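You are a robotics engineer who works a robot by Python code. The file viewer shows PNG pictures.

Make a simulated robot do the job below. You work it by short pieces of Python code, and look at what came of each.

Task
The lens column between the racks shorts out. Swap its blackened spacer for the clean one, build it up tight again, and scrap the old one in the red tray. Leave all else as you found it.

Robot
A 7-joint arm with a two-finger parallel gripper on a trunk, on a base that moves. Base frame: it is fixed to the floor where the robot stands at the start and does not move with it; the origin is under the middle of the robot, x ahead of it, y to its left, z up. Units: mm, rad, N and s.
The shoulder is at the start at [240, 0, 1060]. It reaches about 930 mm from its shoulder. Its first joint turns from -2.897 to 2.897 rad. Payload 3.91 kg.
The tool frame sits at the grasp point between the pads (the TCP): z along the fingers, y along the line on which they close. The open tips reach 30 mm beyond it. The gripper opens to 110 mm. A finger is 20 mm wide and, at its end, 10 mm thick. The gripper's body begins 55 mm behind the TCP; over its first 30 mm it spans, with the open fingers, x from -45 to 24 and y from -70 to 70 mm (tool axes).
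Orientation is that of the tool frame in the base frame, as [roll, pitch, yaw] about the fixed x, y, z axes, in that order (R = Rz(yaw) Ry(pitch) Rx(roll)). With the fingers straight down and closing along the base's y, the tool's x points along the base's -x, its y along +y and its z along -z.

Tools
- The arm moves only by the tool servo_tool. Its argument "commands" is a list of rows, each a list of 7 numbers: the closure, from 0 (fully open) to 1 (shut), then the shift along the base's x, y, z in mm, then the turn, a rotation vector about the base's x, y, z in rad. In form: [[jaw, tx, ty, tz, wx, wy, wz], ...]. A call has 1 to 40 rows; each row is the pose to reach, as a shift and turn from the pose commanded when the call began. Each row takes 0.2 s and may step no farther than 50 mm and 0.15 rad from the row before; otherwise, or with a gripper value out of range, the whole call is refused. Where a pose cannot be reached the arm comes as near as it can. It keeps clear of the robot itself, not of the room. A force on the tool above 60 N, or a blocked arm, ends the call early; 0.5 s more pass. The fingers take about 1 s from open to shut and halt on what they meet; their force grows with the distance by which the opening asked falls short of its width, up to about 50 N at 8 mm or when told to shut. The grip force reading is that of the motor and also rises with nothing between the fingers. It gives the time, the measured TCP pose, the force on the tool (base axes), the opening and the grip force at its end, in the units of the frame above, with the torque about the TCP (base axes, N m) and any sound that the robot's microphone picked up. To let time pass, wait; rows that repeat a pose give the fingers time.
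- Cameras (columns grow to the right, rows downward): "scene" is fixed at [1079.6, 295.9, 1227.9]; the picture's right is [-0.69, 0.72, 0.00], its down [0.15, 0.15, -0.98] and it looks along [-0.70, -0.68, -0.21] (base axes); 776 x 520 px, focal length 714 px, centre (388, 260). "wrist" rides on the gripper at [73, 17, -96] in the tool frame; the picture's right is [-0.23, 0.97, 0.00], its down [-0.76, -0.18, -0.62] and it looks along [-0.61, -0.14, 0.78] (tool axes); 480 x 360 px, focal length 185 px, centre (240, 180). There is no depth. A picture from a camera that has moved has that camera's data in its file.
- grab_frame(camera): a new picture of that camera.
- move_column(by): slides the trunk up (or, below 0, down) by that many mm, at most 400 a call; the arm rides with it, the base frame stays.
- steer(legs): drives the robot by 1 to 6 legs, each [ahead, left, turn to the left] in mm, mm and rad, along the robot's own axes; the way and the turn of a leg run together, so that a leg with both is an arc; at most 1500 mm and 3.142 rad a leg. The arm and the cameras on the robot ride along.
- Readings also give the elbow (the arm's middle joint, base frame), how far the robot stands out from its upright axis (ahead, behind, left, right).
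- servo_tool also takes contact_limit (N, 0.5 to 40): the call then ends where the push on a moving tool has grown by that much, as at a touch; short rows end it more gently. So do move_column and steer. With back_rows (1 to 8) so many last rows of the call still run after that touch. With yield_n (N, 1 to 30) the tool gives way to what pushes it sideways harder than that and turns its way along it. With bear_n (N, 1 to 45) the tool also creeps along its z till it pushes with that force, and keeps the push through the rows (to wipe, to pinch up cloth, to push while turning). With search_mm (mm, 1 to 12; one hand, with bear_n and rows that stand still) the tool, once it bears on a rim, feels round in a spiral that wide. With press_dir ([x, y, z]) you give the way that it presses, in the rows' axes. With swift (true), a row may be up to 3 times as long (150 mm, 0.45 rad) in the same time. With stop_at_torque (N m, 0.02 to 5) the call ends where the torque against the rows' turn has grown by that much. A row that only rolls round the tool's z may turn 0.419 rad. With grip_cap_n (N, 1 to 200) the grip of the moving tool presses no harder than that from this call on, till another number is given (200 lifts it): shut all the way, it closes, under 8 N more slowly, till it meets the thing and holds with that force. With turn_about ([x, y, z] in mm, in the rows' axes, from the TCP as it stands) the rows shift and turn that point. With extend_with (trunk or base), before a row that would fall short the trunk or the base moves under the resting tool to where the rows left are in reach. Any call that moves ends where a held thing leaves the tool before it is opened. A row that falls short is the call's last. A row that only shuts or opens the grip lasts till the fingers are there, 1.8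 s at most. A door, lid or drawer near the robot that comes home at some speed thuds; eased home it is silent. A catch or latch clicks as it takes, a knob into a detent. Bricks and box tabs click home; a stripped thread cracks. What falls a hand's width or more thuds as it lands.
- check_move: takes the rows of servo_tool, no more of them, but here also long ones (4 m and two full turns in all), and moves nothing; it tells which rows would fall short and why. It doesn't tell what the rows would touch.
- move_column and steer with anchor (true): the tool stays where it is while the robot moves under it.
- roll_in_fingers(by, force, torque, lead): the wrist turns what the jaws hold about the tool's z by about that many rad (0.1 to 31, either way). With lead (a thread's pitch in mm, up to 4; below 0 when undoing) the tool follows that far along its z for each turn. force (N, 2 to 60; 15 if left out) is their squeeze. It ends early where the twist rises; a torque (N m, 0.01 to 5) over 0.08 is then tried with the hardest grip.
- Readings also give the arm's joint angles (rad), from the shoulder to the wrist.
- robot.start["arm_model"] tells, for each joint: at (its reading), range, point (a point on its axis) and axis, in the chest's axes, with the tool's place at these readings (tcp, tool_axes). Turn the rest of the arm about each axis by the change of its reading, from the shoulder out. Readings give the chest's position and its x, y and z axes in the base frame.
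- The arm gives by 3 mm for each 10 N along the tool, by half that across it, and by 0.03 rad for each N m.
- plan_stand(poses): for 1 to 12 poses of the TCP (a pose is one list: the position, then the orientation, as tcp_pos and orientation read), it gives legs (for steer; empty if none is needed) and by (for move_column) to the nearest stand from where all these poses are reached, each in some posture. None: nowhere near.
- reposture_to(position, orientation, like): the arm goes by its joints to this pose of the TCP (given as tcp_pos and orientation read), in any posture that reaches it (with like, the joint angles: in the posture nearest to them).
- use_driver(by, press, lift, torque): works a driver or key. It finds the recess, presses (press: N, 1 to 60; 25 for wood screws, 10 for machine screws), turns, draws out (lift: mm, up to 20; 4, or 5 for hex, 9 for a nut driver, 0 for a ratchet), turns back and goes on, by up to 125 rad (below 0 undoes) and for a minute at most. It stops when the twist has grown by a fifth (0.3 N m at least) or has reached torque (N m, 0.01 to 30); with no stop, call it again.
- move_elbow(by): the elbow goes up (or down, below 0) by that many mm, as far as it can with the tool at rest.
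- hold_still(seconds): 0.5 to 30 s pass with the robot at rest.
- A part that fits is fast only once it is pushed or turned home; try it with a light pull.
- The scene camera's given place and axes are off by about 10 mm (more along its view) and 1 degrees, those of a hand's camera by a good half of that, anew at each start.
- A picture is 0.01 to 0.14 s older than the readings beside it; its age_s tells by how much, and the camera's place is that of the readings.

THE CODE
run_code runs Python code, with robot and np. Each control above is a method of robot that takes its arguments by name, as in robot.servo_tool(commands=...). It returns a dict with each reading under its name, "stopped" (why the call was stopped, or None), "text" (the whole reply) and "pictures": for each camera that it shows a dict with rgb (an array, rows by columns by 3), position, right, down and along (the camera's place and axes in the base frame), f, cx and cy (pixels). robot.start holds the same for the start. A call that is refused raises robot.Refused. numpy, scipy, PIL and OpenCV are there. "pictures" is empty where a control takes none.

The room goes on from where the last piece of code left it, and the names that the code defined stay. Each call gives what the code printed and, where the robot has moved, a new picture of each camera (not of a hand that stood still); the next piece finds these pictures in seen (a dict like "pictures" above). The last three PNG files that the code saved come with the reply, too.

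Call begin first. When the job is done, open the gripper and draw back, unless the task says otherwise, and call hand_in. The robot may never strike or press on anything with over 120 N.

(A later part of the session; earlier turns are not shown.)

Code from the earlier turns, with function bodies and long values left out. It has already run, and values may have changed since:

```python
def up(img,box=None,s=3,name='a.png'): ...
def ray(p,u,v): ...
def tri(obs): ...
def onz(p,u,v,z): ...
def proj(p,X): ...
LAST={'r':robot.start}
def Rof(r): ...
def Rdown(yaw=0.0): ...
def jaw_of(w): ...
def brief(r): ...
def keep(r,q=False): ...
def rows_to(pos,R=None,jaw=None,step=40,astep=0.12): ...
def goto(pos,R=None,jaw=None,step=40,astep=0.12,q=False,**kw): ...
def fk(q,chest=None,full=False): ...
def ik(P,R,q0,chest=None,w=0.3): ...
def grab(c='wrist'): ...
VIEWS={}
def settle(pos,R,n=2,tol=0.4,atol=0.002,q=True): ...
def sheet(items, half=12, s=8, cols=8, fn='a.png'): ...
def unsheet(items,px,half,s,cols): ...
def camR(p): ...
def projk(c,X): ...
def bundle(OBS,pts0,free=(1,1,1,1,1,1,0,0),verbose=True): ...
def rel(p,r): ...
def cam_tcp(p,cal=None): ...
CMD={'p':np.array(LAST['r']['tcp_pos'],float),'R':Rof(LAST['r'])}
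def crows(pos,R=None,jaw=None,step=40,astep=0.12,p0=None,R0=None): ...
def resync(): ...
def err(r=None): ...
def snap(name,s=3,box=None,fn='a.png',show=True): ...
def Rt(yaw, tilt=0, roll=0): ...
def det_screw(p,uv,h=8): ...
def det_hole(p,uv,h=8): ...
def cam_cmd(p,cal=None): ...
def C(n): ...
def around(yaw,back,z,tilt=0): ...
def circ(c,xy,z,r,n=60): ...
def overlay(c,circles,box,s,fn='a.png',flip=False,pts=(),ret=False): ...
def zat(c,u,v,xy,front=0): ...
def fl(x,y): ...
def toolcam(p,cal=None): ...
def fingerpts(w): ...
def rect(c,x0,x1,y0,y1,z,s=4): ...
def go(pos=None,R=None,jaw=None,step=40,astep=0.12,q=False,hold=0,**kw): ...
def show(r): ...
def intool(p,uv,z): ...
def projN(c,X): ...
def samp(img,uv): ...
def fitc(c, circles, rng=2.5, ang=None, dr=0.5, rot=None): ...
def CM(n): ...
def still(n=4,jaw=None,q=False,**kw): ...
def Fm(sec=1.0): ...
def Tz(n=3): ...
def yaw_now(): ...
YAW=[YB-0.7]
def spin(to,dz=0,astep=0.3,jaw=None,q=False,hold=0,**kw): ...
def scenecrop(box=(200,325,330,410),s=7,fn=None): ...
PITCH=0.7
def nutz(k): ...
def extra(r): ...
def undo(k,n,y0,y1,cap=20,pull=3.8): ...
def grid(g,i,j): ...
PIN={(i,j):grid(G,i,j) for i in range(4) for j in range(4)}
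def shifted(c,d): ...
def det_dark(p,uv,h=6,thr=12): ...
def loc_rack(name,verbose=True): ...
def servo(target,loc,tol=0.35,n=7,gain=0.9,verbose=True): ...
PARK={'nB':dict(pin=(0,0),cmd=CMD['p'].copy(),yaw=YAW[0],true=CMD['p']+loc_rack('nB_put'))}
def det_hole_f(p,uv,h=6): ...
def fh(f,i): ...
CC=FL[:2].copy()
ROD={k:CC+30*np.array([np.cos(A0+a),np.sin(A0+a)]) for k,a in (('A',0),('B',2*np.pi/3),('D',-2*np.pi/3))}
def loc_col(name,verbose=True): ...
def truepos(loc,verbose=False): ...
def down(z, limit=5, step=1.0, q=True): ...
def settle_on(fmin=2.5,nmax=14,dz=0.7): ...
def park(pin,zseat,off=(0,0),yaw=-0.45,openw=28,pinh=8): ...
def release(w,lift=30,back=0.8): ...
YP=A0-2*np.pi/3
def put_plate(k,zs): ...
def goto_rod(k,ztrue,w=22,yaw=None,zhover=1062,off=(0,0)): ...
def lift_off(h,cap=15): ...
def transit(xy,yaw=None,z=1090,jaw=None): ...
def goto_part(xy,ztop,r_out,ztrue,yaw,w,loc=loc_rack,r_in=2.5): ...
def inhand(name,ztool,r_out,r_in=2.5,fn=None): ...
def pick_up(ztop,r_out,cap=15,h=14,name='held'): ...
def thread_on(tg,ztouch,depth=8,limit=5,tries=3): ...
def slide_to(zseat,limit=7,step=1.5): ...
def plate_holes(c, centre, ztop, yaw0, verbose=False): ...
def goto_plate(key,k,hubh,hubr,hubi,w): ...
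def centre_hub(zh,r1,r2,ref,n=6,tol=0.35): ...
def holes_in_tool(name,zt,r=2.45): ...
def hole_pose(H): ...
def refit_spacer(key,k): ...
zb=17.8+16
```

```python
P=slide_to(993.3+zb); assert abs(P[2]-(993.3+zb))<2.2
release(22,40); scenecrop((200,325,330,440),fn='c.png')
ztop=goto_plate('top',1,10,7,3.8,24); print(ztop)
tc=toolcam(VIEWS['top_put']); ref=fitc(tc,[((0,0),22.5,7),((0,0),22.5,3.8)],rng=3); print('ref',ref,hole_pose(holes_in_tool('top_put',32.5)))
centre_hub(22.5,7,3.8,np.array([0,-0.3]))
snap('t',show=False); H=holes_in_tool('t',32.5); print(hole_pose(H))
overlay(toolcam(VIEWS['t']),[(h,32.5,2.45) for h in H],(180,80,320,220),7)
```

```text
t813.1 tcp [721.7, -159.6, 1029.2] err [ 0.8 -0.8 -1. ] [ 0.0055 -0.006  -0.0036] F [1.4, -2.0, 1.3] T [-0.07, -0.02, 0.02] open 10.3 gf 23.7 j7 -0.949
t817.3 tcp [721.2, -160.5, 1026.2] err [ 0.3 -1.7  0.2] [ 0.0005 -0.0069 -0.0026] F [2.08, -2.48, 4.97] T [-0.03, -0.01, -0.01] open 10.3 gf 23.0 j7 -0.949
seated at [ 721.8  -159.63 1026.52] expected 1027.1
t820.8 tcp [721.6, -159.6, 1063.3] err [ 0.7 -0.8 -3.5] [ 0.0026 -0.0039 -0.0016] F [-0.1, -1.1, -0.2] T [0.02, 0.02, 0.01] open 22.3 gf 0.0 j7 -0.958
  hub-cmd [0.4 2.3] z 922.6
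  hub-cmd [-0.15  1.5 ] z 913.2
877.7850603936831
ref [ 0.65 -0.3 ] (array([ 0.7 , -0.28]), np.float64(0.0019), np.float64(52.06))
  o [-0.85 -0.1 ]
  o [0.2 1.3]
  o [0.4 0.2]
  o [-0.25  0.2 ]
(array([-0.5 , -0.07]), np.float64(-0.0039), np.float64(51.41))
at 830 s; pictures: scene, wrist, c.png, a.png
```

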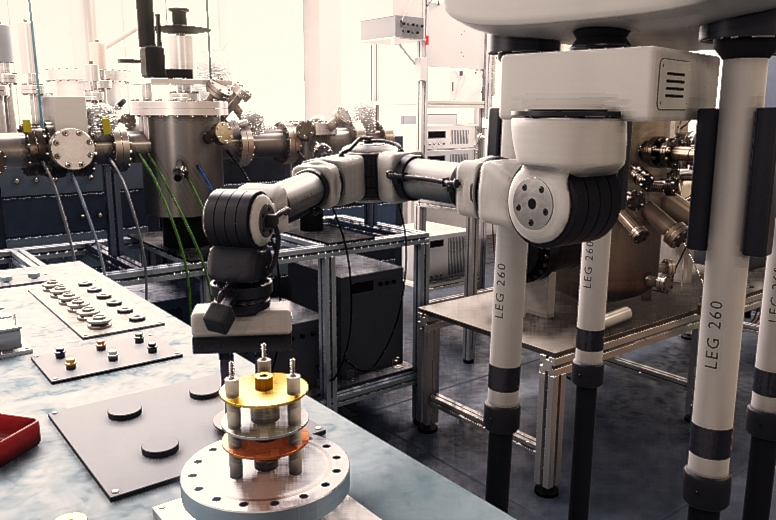

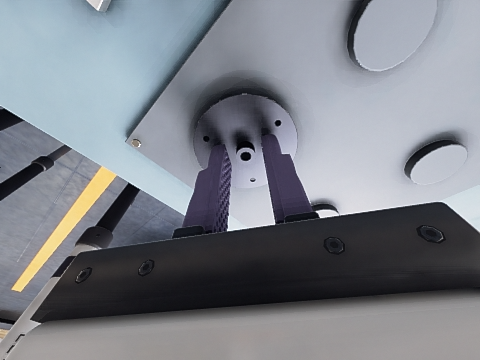

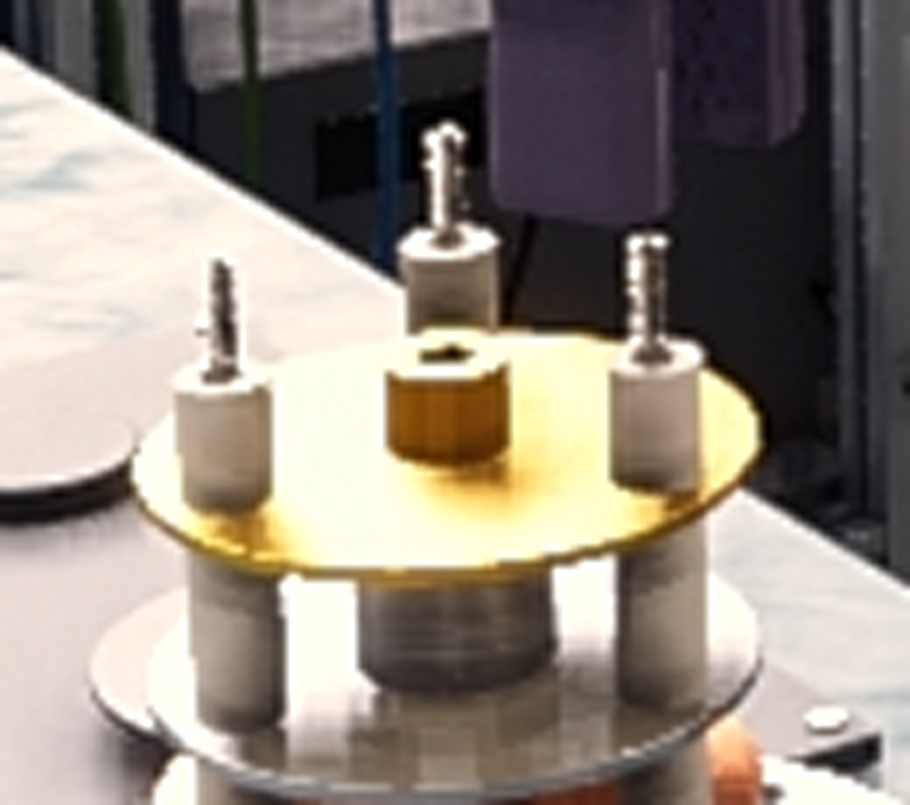

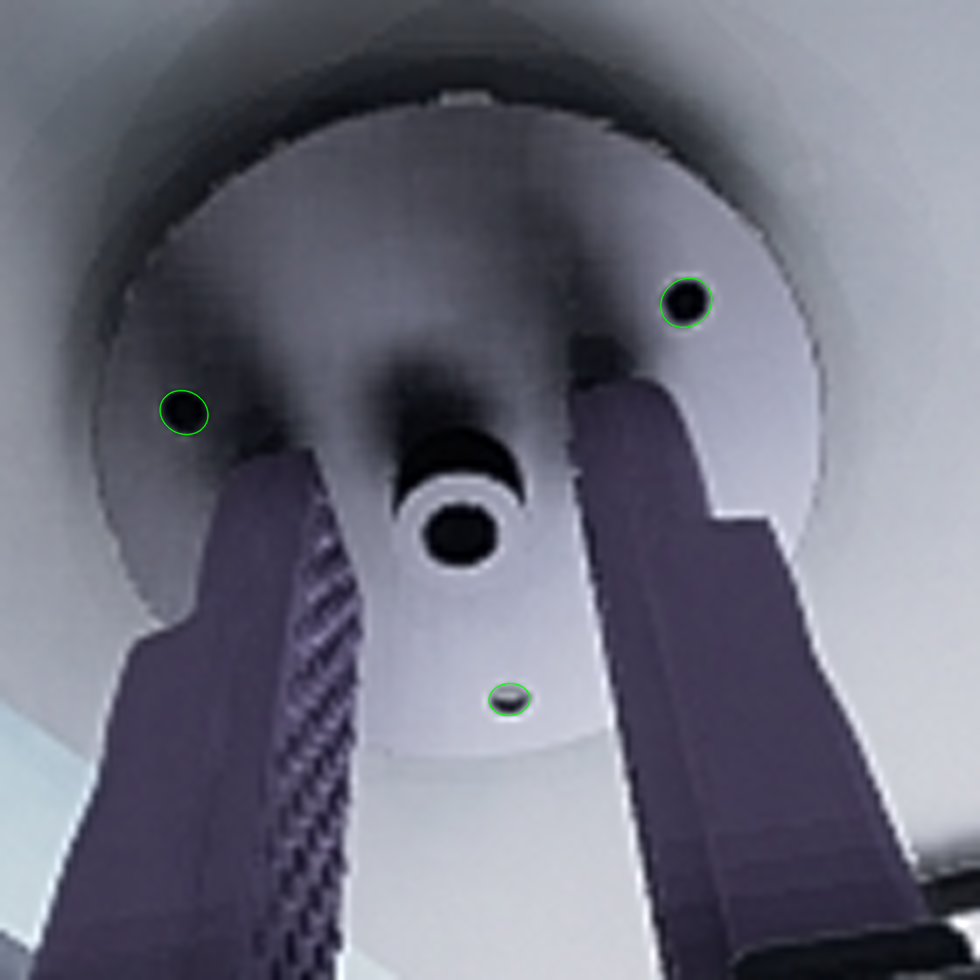

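```python
go(CMD['p']-[0,0,1.0],hold=1,q=True); centre_hub(22.5,7,3.8,np.array([0,-0.3]),n=3,tol=0.5)
still(5,1.0,grip_cap_n=25)
r=go(CMD['p']+[0,0,6],step=1.5,hold=1,contact_limit=6)
snap('top_h',show=False); zt=32.5
for i in range(2):
    off,ang,sp=hole_pose(holes_in_tool('top_h',zt)); print(zt,off,ang,sp); zt=(zt+90)*51.96/sp-90
off,ang,sp=hole_pose(holes_in_tool('top_h',zt)); print(zt,off,ang,sp); zb=zt+2
go(CMD['p']+[0,0,30],step=10,q=True)
tg=CC-Rt(YP).apply([*off,0])[:2]
transit(tg,None,z=1095); go([*tg,1073],step=8,hold=1)
P=truepos(loc_col,True); go(CMD['p']+[*(0.8*(tg-P[:2])),1025+zb+2.5-P[2]],step=3,hold=1,q=True)
servo(tg,loc_col,tol=0.35,n=7,gain=0.6)
P=truepos(loc_col,True); print(P,tg)
up(VIEWS['t']['rgb'],(180,80,320,220),7,'b.png'); scenecrop((200,305,330,410),fn='a.png');
```

```text
o [-0.85  0.05]
  o [-0.3   0.05]
t833.3 tcp [627.2, -365.1, 908.6] err [-1.3 -0.8 -2.6] [-0.0015 -0.0034 -0.0012] F [-0.01, -0.26, -0.05] T [-0.04, 0.0, 0.01] open 12.8 gf 24.5 j7 -0.438
t834.5 tcp [628.5, -365.3, 914.5] err [ 0.  -1.  -2.7] [-0.0027 -0.005  -0.0012] F [0.3, 1.0, -1.0] T [0.01, -0.01, 0.0] open 12.8 gf 24.5 j7 -0.438
32.5 [-0.25 -0.31] -0.0057 52.46
31.332443766679376 [ 0.25 -0.19] -0.0058 51.91
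31.44931184967561 [ 0.2  -0.21] -0.0058 51.96
t839.6 tcp [732.7, -188.9, 1070.1] err [ 0.6 -1.  -2.9] [-0.0029 -0.0036  0.0008] F [-1.1, 0.8, -1.6] T [0.01, -0.01, 0.01] open 12.8 gf 24.8 j7 -0.045
true-cmd [ 1.21 -1.28 -3.62] n 6 rms 0.22 reading [ 0.6 -1.  -2.9]
  e [-0.05 -0.11] d [ 1.02 -0.92 -3.19]
true-cmd [ 1.02 -0.92 -3.18] n 7 rms 0.23 reading [ 0.4  0.2 -1.7]
[ 732.12208384 -187.75478309 1061.38623373] [ 732.07043099 -187.86203496]
at 841 s; pictures: scene, wrist, b.png, a.png
```

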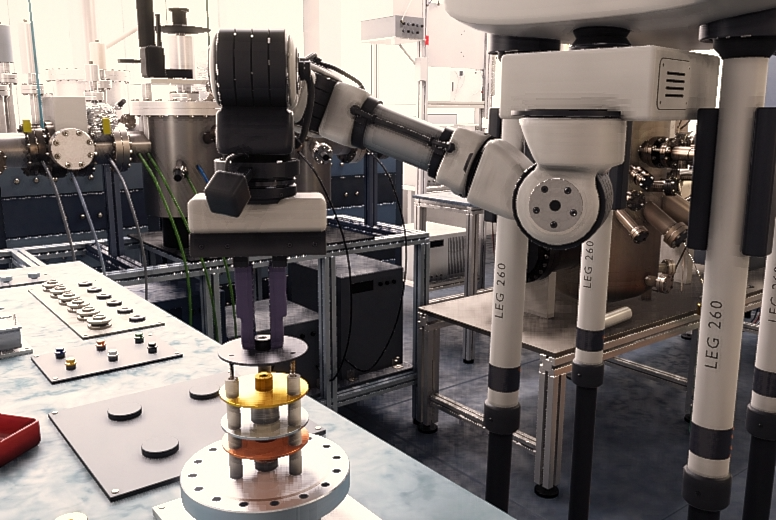

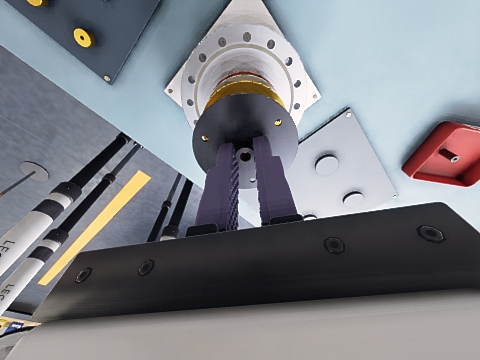

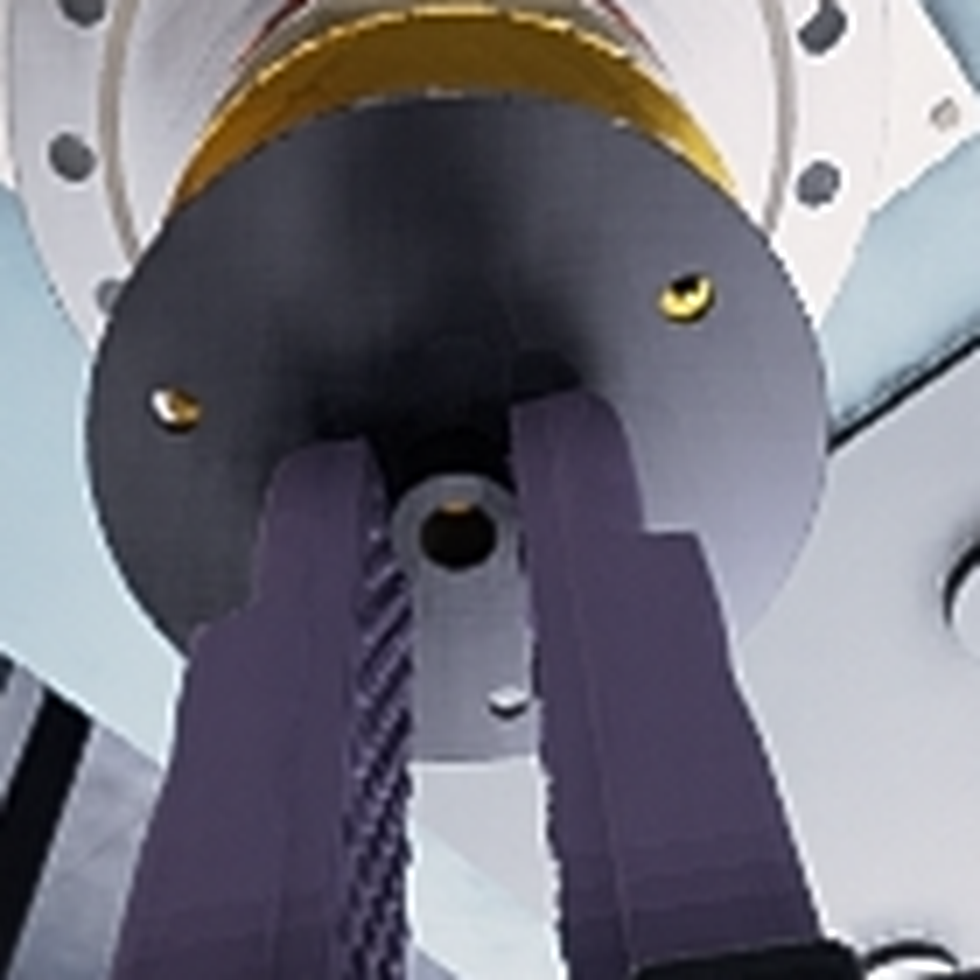

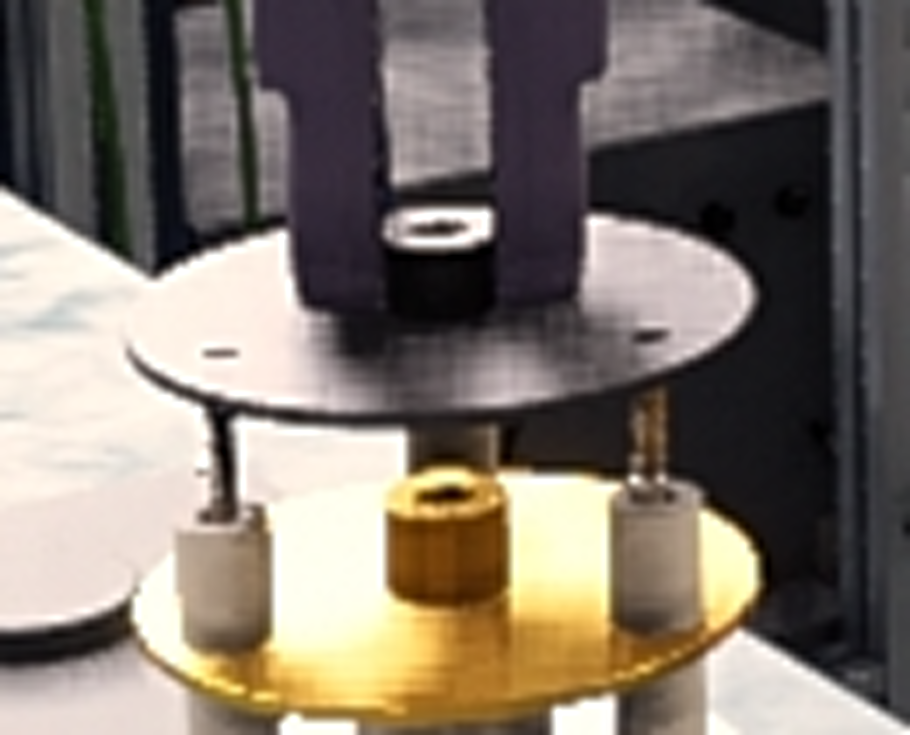

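```python
r=down(CMD['p'][2]-11,limit=3.5,step=0.7,q=False)
P=truepos(loc_col,True); print(P,tg,'depth',1025+zb-P[2])
if 1025+zb-P[2]>5:
    P=slide_to(1009.3+zb,limit=6,step=1.0)
up(VIEWS['t']['rgb'],(180,80,320,220),7,'b.png'); scenecrop((200,305,330,410),fn='a.png');
```

```text
t844.0 tcp [730.7, -186.9, 1051.9] err [-0.4 -0.1 -1.7] [-0.0035 -0.0044  0.0008] F [-0.6, 0.4, -2.0] T [0.01, -0.02, 0.02] open 12.8 gf 24.6 j7 -0.031
true-cmd [ 0.85 -1.18 -2.33] n 7 rms 0.24 reading [-0.4 -0.1 -1.7]
[ 731.95630136 -188.01693529 1051.23573732] [ 732.07043099 -187.86203496] depth 7.21357453100245
t845.9 tcp [730.6, -188.0, 1044.6] err [-0.5 -1.2 -1.5] [-0.0063 -0.0047 -0.0012] F [1.6, -0.3, 0.2] T [-0.07, -0.06, 0.0] open 12.8 gf 25.3 j7 -0.026
t848.0 tcp [731.6, -187.7, 1044.6] err [ 0.5 -0.9  0.6] [-0.004  -0.0065 -0.0012] F [2.65, -1.48, 3.96] T [-0.08, -0.02, 0.02] open 12.8 gf 24.0 j7 -0.026
seated at [ 732.08 -188.55 1043.34] expected 1042.7
at 848 s; pictures: scene, wrist, b.png, a.png
```

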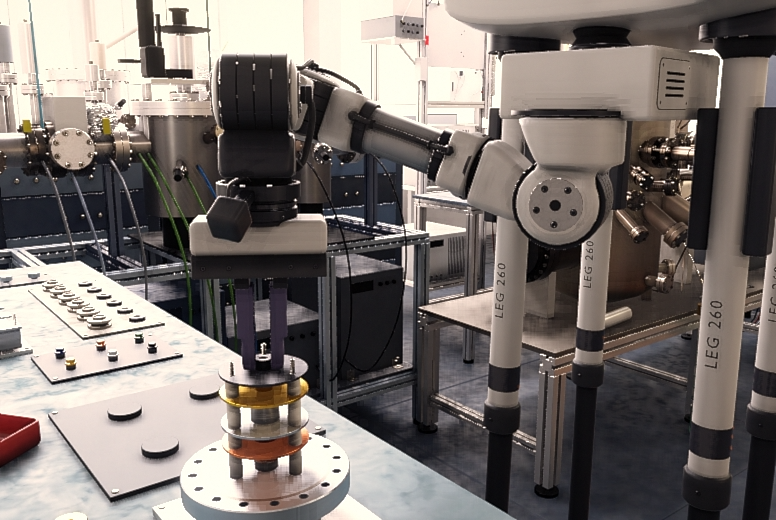

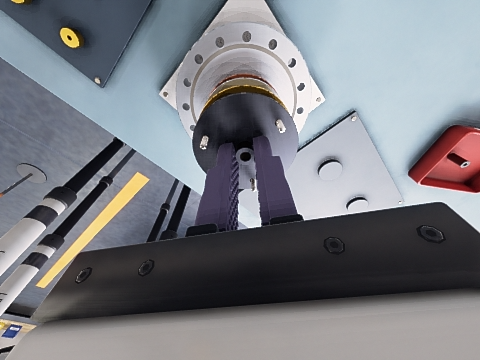

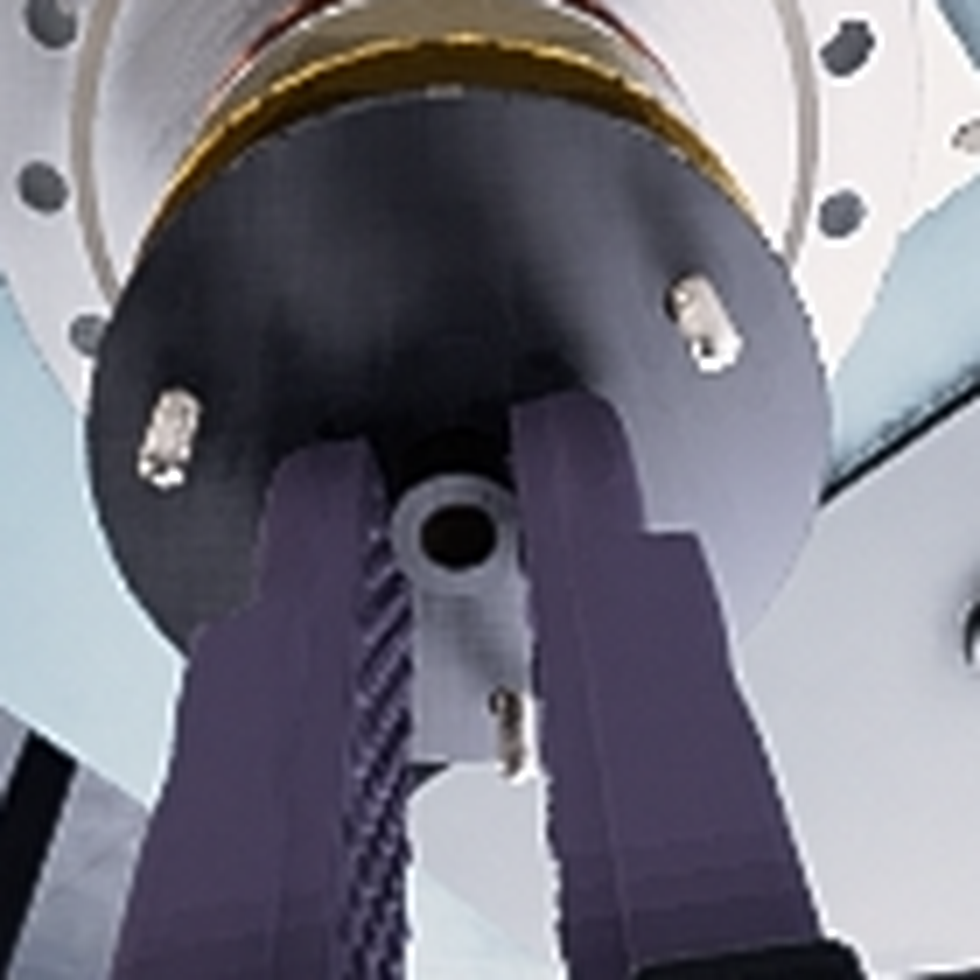

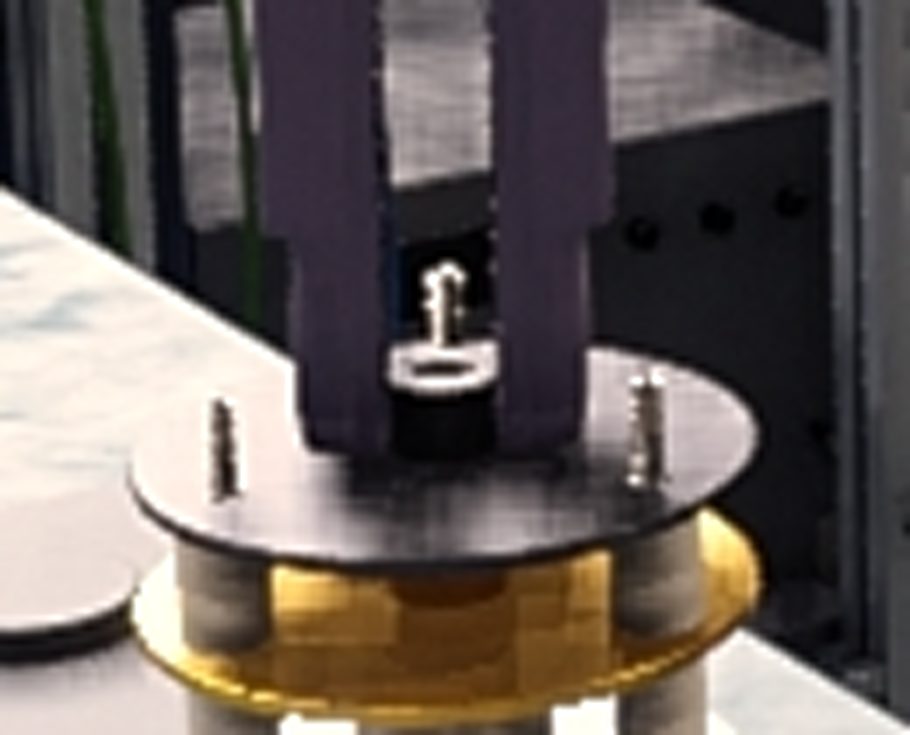

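```python
release(22,40); scenecrop((200,325,330,440),fn='c.png')
CMD['p']=CMD['p']+[0.5,-0.7,-2.0]
def fetch_nut(key,k,yaw):
    X,P=goto_part(PIN[PARK[key]['pin']],879.5,9,900,-0.45,28,r_in=2.3)
    still(5,1.0,grip_cap_n=20); w=LAST['r']['opening']
    P=truepos(loc_rack,True); zt=P[2]-879.5
    r=go(CMD['p']+[0,0,14],step=1.5,contact_limit=6,hold=1); assert not r['stopped'] and abs(r['opening']-w)<1
    go(CMD['p']+[0,0,25],step=8,q=True)
    off=inhand('held',zt,9,2.3,fn='b.png'); print('zt',zt,'off',off)
    tg=ROD[k]-Rt(yaw).apply([*off,0])[:2]; zb=zt+14
    transit(tg,yaw,z=1095); go([*tg,1025+zb+10],step=8,hold=1,q=True)
    thread_on(tg,1025+zb,depth=7,tries=4)
    r=settle_on(2.5,12); show(r); P=truepos(loc_col,True); print('nut bottom at',P[2]-zb)
    return zb,off
zb,off=fetch_nut('nB','B',-0.45)
scenecrop((200,305,330,410),fn='a.png');
```

```text
t851.5 tcp [730.2, -188.0, 1082.4] err [-0.9 -1.2 -2.4] [-0.0019 -0.0056 -0.0002] F [-0.8, -0.2, 0.4] T [-0.05, 0.01, 0.0] open 22.1 gf 0.1 j7 -0.045
  part at [668.07  -0.74] hand [ 6.6587e+02 -1.0000e-02  9.1548e+02]
  part at [ 6.6772e+02 -6.4000e-01] hand [668.26  -0.98 903.36]
  part at [667.57  -0.84] hand [ 6.6746e+02 -3.7000e-01  8.9993e+02]
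  part at [667.57  -0.69] hand [ 6.6768e+02 -6.8000e-01  9.0004e+02]
t862.4 tcp [666.8, -1.7, 898.1] err [-1.6 -1.  -1.6] [ 0.0055 -0.0015 -0.0016] F [-0.01, -0.26, -0.02] T [0.0, 0.01, 0.01] open 16.8 gf 17.3 j7 -1.194
true-cmd [-0.5  -0.09  0.33] n 7 rms 1.03
t864.8 tcp [668.8, -0.6, 914.2] err [0.4 0.1 0.5] [ 0.0055 -0.0015 -0.0016] F [0.0, -1.1, 0.8] T [0.01, -0.04, 0.05] open 16.8 gf 17.4 j7 -1.203
zt 20.493040356336905 off [ 0.05 -0.4 ]
  e [-0.15 -0.96] d [-0.85  1.8  -0.04]
  e [-0.26  0.41] d [-0.65  1.   -0.39]
  e [ 0.54 -0.3 ] d [-1.29  1.47 -0.38]
  e [1.15 0.34] d [-2.22  1.01 -0.36]
  e [-0.21  0.43] d [-1.56  0.71 -0.56]
  e [-0.16  0.4 ] d [-1.49  0.49 -0.56]
t877.3 tcp [723.9, -159.3, 1052.5] err [ 1.   0.6 -0.5] [ 0.0055 -0.0015 -0.0016] F [0.4, 0.9, 0.1] T [-0.01, 0.04, 0.0] open 16.8 gf 17.2 j7 -1.702
at [ 722.44 -159.08 1052.24] depth 7.2 xy err [1.09 0.2 ]
t884.3 tcp [722.2, -160.9, 1047.3] err [-0.7 -1.   1.3] [ 0.0032 -0.0016 -0.0036] F [0.91, 0.43, 2.64] T [-0.01, -0.03, -0.04] open 16.8 gf 16.7 j7 -1.7
true-cmd [-0.64  0.49  1.2 ] n 10 rms 0.27 reading [-0.7 -1.   1.3]
nut bottom at 1012.7144733371172
at 884 s; pictures: scene, wrist, c.png, b.png, a.png
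```

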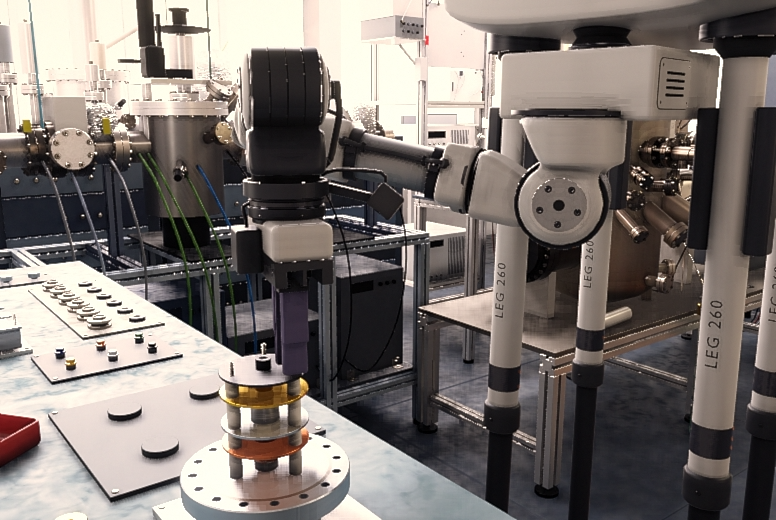

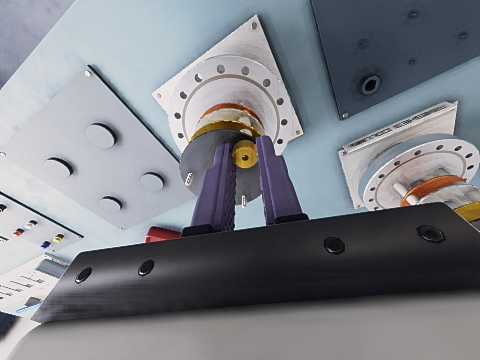

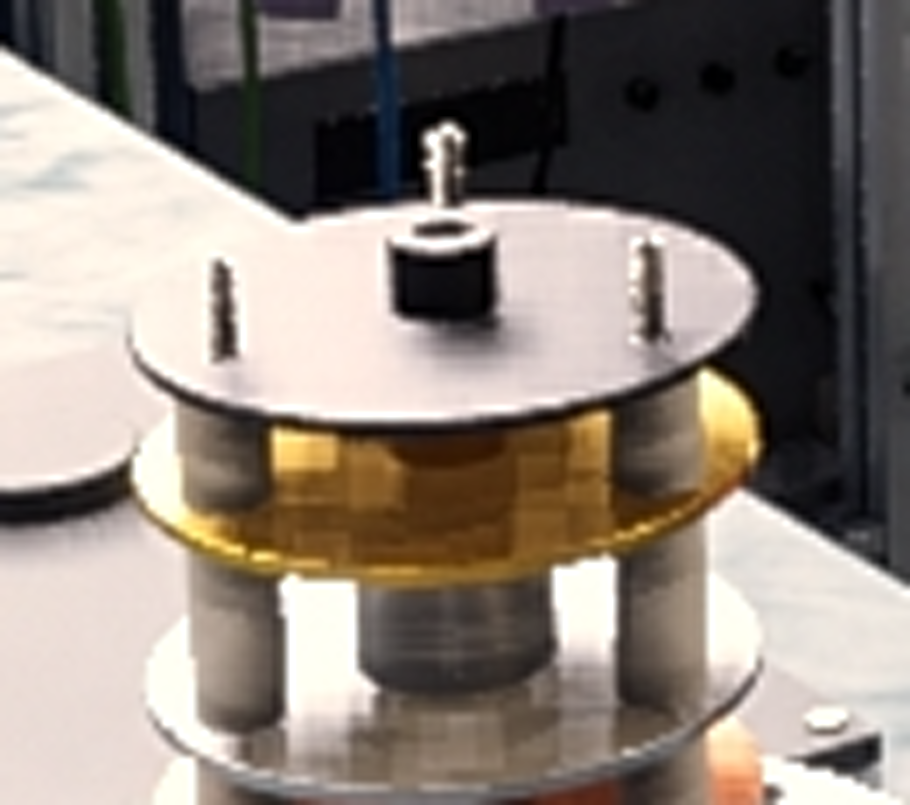

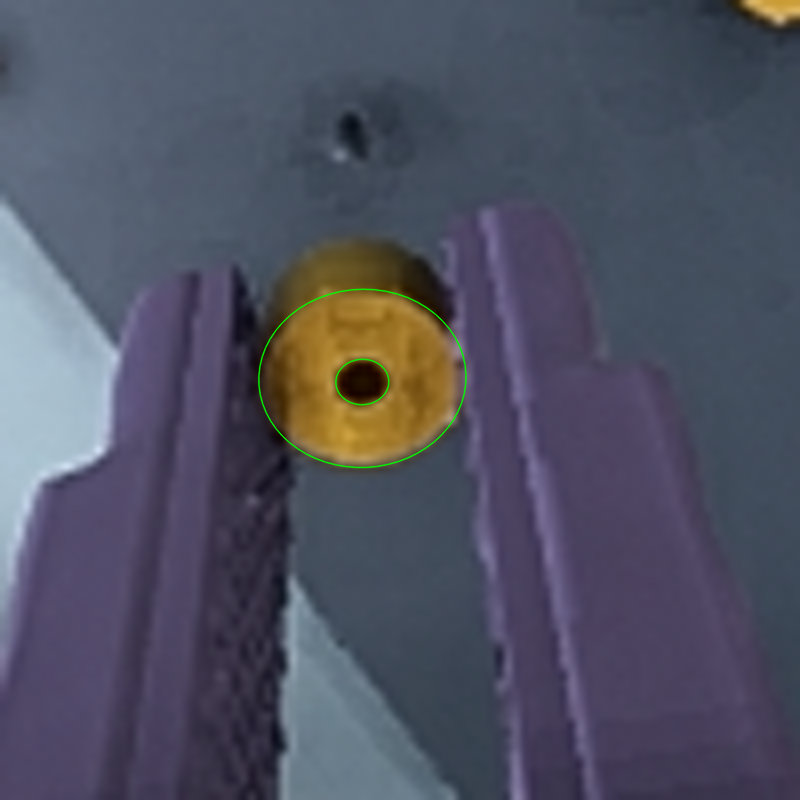

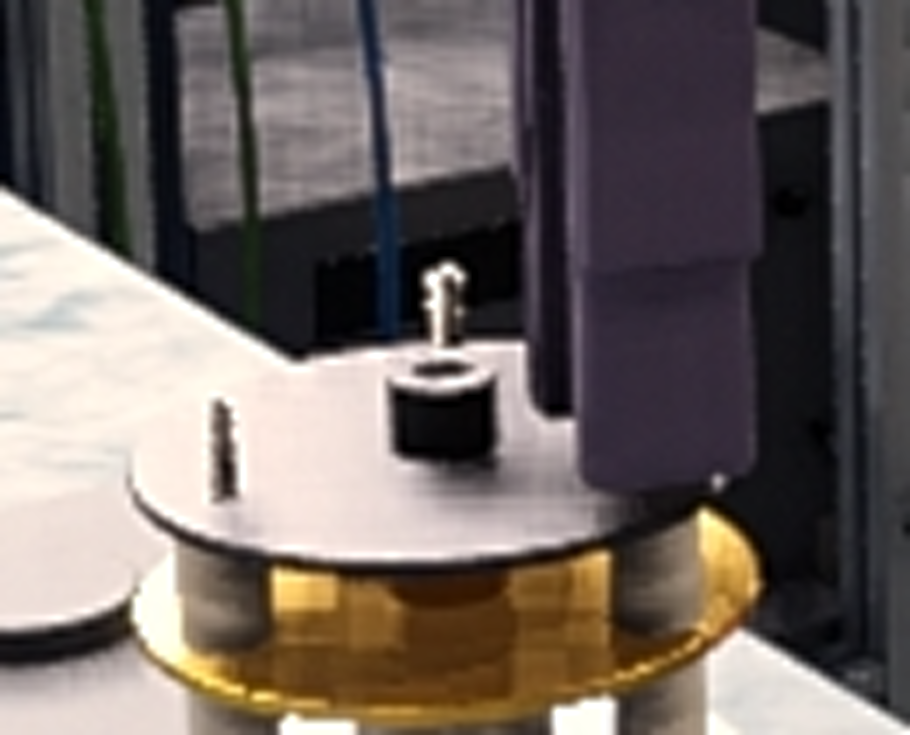

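```python
DONE={'A':0.,'B':0.,'D':0.}
def do_stroke(k,y1,th=0.08,astep=0.25):
    y=YAW[0]; r=spin(y1,dz=(y1-y)/(2*np.pi)*PITCH,astep=astep,hold=2,stop_at_torque=th); DONE[k]+=y-YAW[0]
    print(k,'turns in %.2f'%(DONE[k]/2/np.pi)); return r
def pulltest(h=4.5):
    r=go(CMD['p']+[0,0,h],step=1.5,hold=3,q=True); F=r['mean force']; print('pull',F,r['tcp_pos'][2])
    go(CMD['p']-[0,0,h],step=1.5,hold=1,q=True); return F[2]
r=do_stroke('B',-5.0)
f=pulltest(5.0); print(truepos(loc_col,True))
```

```text
yaw -5.00 t888.6 tcp [722.3, -158.7, 1046.6] err [-0.6  1.2  1.1] [ 0.0014  0.0012 -0.0046] F [-0.77, 1.96, 2.92] T [0.05, 0.06, 0.0] open 16.7 gf 16.9 j7 2.786
B turns in 0.72
pull [-1.42, 2.64, -8.85] 1046.8
true-cmd [-1.48  1.46 -1.79] n 4 rms 0.78 reading [-0.6  1.2  1.3]
[ 721.42491062 -158.47092807 1043.70555571]
at 891 s; pictures: scene, wrist
```

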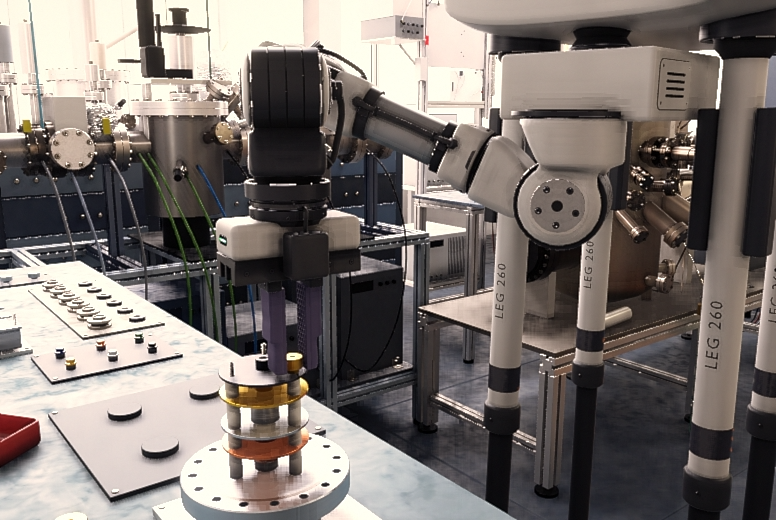

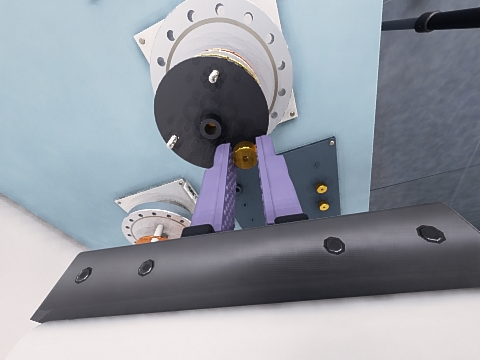

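```python
def regrip(k,y0,xy,z,cap=20):
    still(2,jaw_of(26),q=True); go([*xy,z+10],q=True)
    spin(y0,astep=0.4,q=True); go([*xy,z],step=6,hold=1,q=True)
    still(4,1.0,grip_cap_n=cap,q=True); assert 15<LAST['r']['opening']<19
xyB=CMD['p'][:2].copy(); zB=CMD['p'][2]+0.5
for i in range(3):
    regrip('B',-0.45,xyB,zB); r=do_stroke('B',-5.0)
    if r['stopped']: break
scenecrop((200,325,330,410),fn='a.png');
```

```text
yaw -5.00 t902.9 tcp [721.2, -159.5, 1044.9] err [-1.7  0.4 -0.6] [-0.0002  0.0028 -0.0066] F [-1.08, 3.13, 0.39] T [0.05, -0.01, 0.02] open 17.0 gf 19.1 j7 2.793
B turns in 1.45
yaw -5.00 t914.7 tcp [721.4, -159.9, 1046.2] err [-1.5  0.   0.7] [-0.0016  0.0053 -0.0046] F [-2.23, 1.07, 0.47] T [0.08, 0.08, 0.05] open 17.0 gf 19.7 j7 2.791
B turns in 2.17
yaw -5.00 t926.6 tcp [721.8, -159.1, 1046.0] err [-1.1  0.8  0.5] [ 0.0024  0.0082 -0.0006] F [-1.94, 1.9, 0.15] T [-0.02, -0.02, 0.02] open 16.4 gf 19.3 j7 2.789
B turns in 2.90
at 927 s; pictures: scene, wrist, a.png
```

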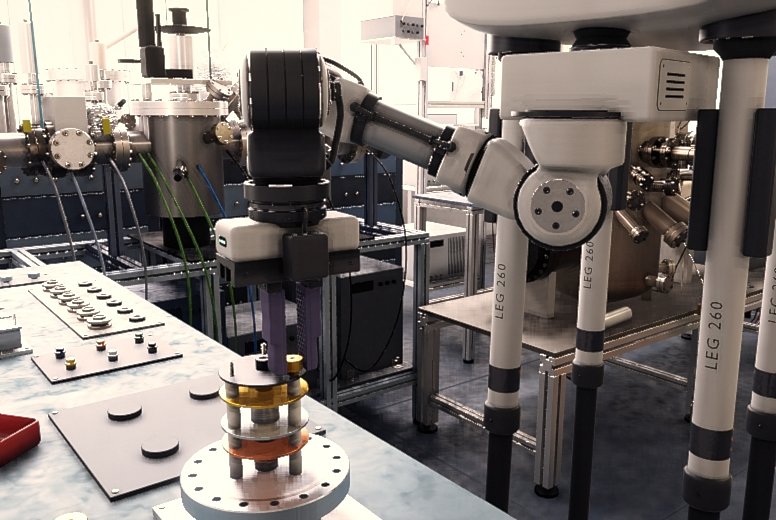

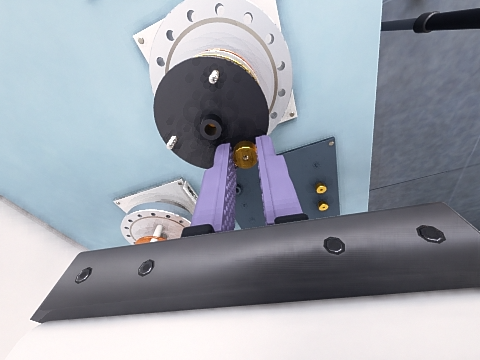

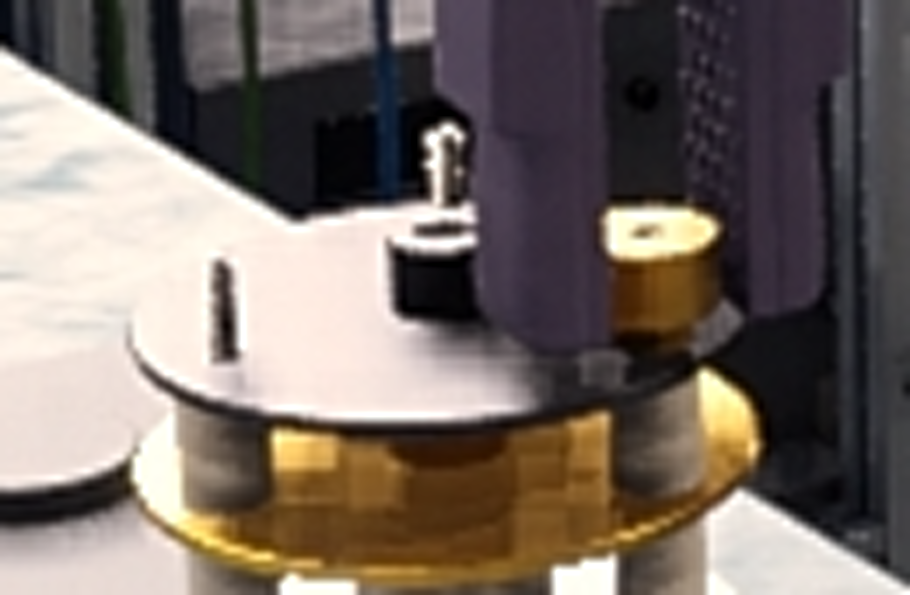

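```python
still(2,jaw_of(26),q=True); go(CMD['p']+[0,0,25],step=8,q=True)
zb,off=fetch_nut('nA','A',0.4)
r=do_stroke('A',-4.05); f=pulltest(5.0)
scenecrop((200,305,330,410),fn='a.png');
```

```text
part at [674.98  48.79] hand [673.35  50.12 917.4 ]
  part at [674.93  48.69] hand [675.08  48.07 901.97]
  part at [674.68  48.64] hand [674.92  49.48 899.54]
  part at [674.88  48.79] hand [674.96  48.22 899.53]
  part at [674.78  48.89] hand [675.03  48.17 899.45]
  part at [675.03  48.54] hand [674.11  48.8  900.2 ]
t942.4 tcp [673.1, 49.1, 899.2] err [-2.   0.   0.1] [ 0.0032 -0.0016 -0.0026] F [-0.07, 0.09, 0.13] T [-0.02, 0.01, -0.01] open 17.4 gf 17.7 j7 -1.124
true-cmd [-0.91 -0.05  0.72] n 8 rms 1.19
t944.8 tcp [674.9, 48.4, 912.8] err [-0.2 -0.7 -0.3] [ 0.005  -0.0024 -0.0006] F [0.1, 0.2, -0.4] T [0.02, 0.04, 0.0] open 17.4 gf 17.9 j7 -1.131
zt 20.344974358954687 off [-0.75 -0.45]
few holes
few holes
  e [-0.18  0.01] d [-0.48  0.23 -0.79]
few holes
t954.5 tcp [760.2, -192.4, 1058.1] err [-1.3 -0.2 -0.8] [ 0.0041 -0.0005 -0.0034] F [0.0, -0.3, 1.1] T [0.01, -0.01, -0.05] open 17.4 gf 18.2 j7 -2.684
    > stopped in row 9: the force on the tool changed by as much as was asked; the commanded pose now lies on the row's line, as far along as the tool got
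few holes
at [ 760.2 -192.4 1058.1] depth 1.2 xy err [-0.62 -0.41]
few holes
  e [-0.23 -1.82] d [-0.6   2.37 -6.31]
  e [ 0.6  -0.42] d [-1.3   2.06 -3.01]
  e [ 0.01 -0.32] d [-1.07  2.22 -2.85]
t959.0 tcp [762.1, -191.3, 1055.5] err [ 0.2  2.6 -0. ] [ 0.0059  0.0003 -0.0034] F [-0.1, 0.0, -0.4] T [-0.01, 0.01, 0.02] open 17.4 gf 18.4 j7 -2.686
    > stopped in row 8: the force on the tool changed by as much as was asked; the commanded pose now lies on the row's line, as far along as the tool got
at [ 762.05 -191.28 1050.4 ] depth 8.9 xy err [1.23 0.71]
t961.7 tcp [761.8, -191.7, 1055.2] err [-0.1  2.2  2.5] [ 0.0093 -0.0026 -0.0014] F [0.48, 2.66, 4.49] T [0.1, 0.02, 0.01] open 17.4 gf 18.0 j7 -2.69
few holes
nut bottom at 1020.8550256410454
yaw -4.05 t965.8 tcp [762.2, -193.1, 1052.7] err [0.3 0.8 0.5] [-0.0012 -0.0001 -0.0066] F [0.7, 4.21, -0.17] T [0.13, -0.04, -0.03] open 17.4 gf 18.1 j7 1.71
A turns in 0.71
pull [0.2, -0.35, -0.54] 1058.1
at 968 s; pictures: scene, wrist, b.png, a.png
```

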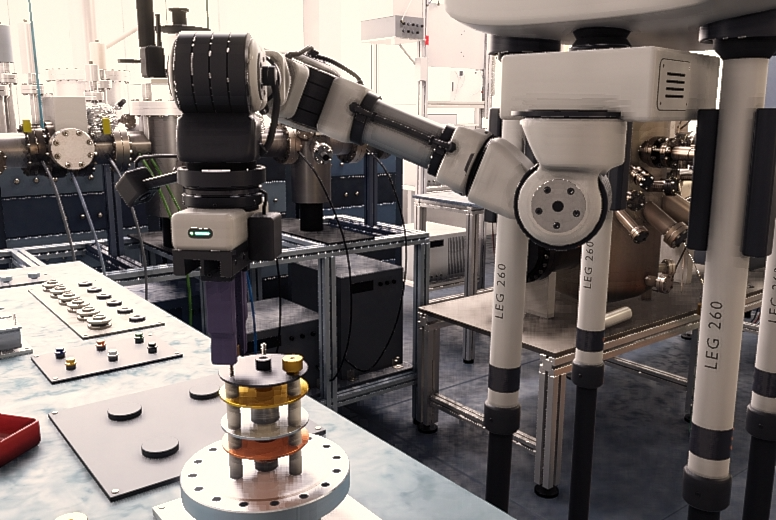

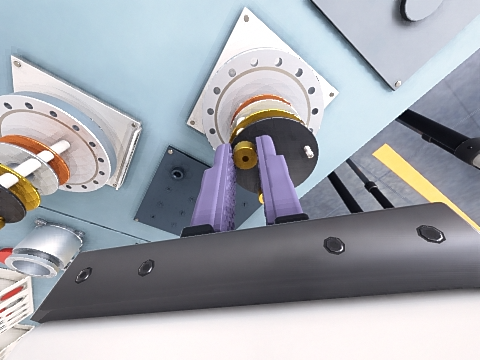

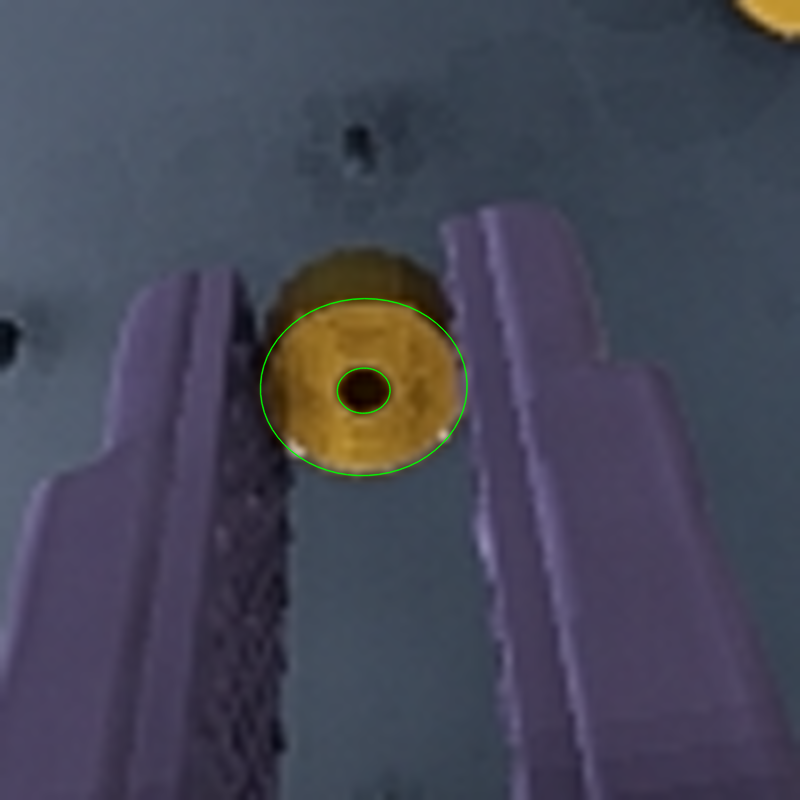

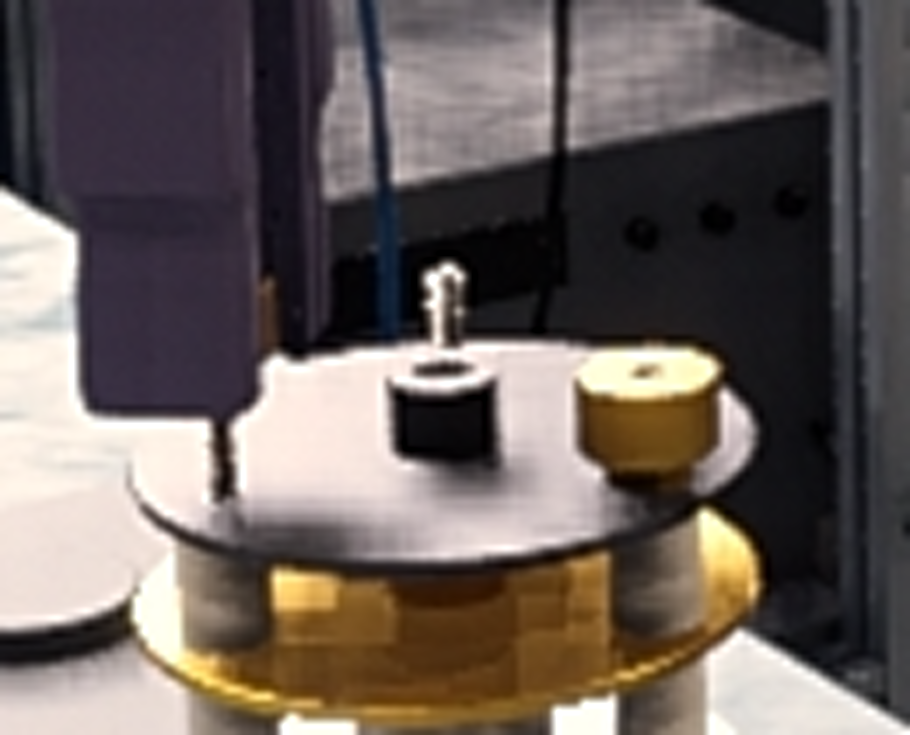

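```python
DONE['A']=0
P=truepos(loc_col,True); off2=inhand('held',zb-14,9,2.3,fn='b.png'); tg=ROD['A']-Rt(YAW[0]).apply([*off2,0])[:2]
print(P,tg,off2,'cmd',CMD['p'],Fm(1))
go(CMD['p']+[*(tg-CMD['p'][:2]-loc_col('t',False)[:2])*0.8,0],hold=2)
for i in range(12):
    r=go(CMD['p']-[0,0,0.7],hold=2,q=True); print(r['tcp_pos'],r['mean force'])
    if r['mean force'][2]>3: break
P=truepos(loc_col,True); print('nut bottom',P[2]-zb)
scenecrop((200,305,330,410),fn='a.png');
```

```text
true-cmd [-0.46 -1.77  5.36] n 9 rms 0.53 reading [-0.8 -0.1  5.2]
[ 761.41183616 -195.663072   1057.59681367] [ 761.90648055 -193.21312953] [-1.  -0.5] cmd [ 761.87610948 -193.88972725 1052.23915543] [-0.76 -1.37  6.81]
t970.1 tcp [761.8, -194.3, 1056.4] err [-0.5 -2.4  4.2] [-0.0097 -0.0005 -0.0016] F [0.05, -2.97, 8.12] T [-0.11, -0.02, 0.0] open 17.4 gf 18.2 j7 1.703
[761.8, -193.8, 1055.9] [-0.14, -3.06, 7.82]
true-cmd [-0.51 -3.    4.95] n 9 rms 0.55 reading [-0.5 -1.9  4.4]
nut bottom 1022.1404934414848
at 971 s; pictures: scene, wrist, b.png, a.png
```

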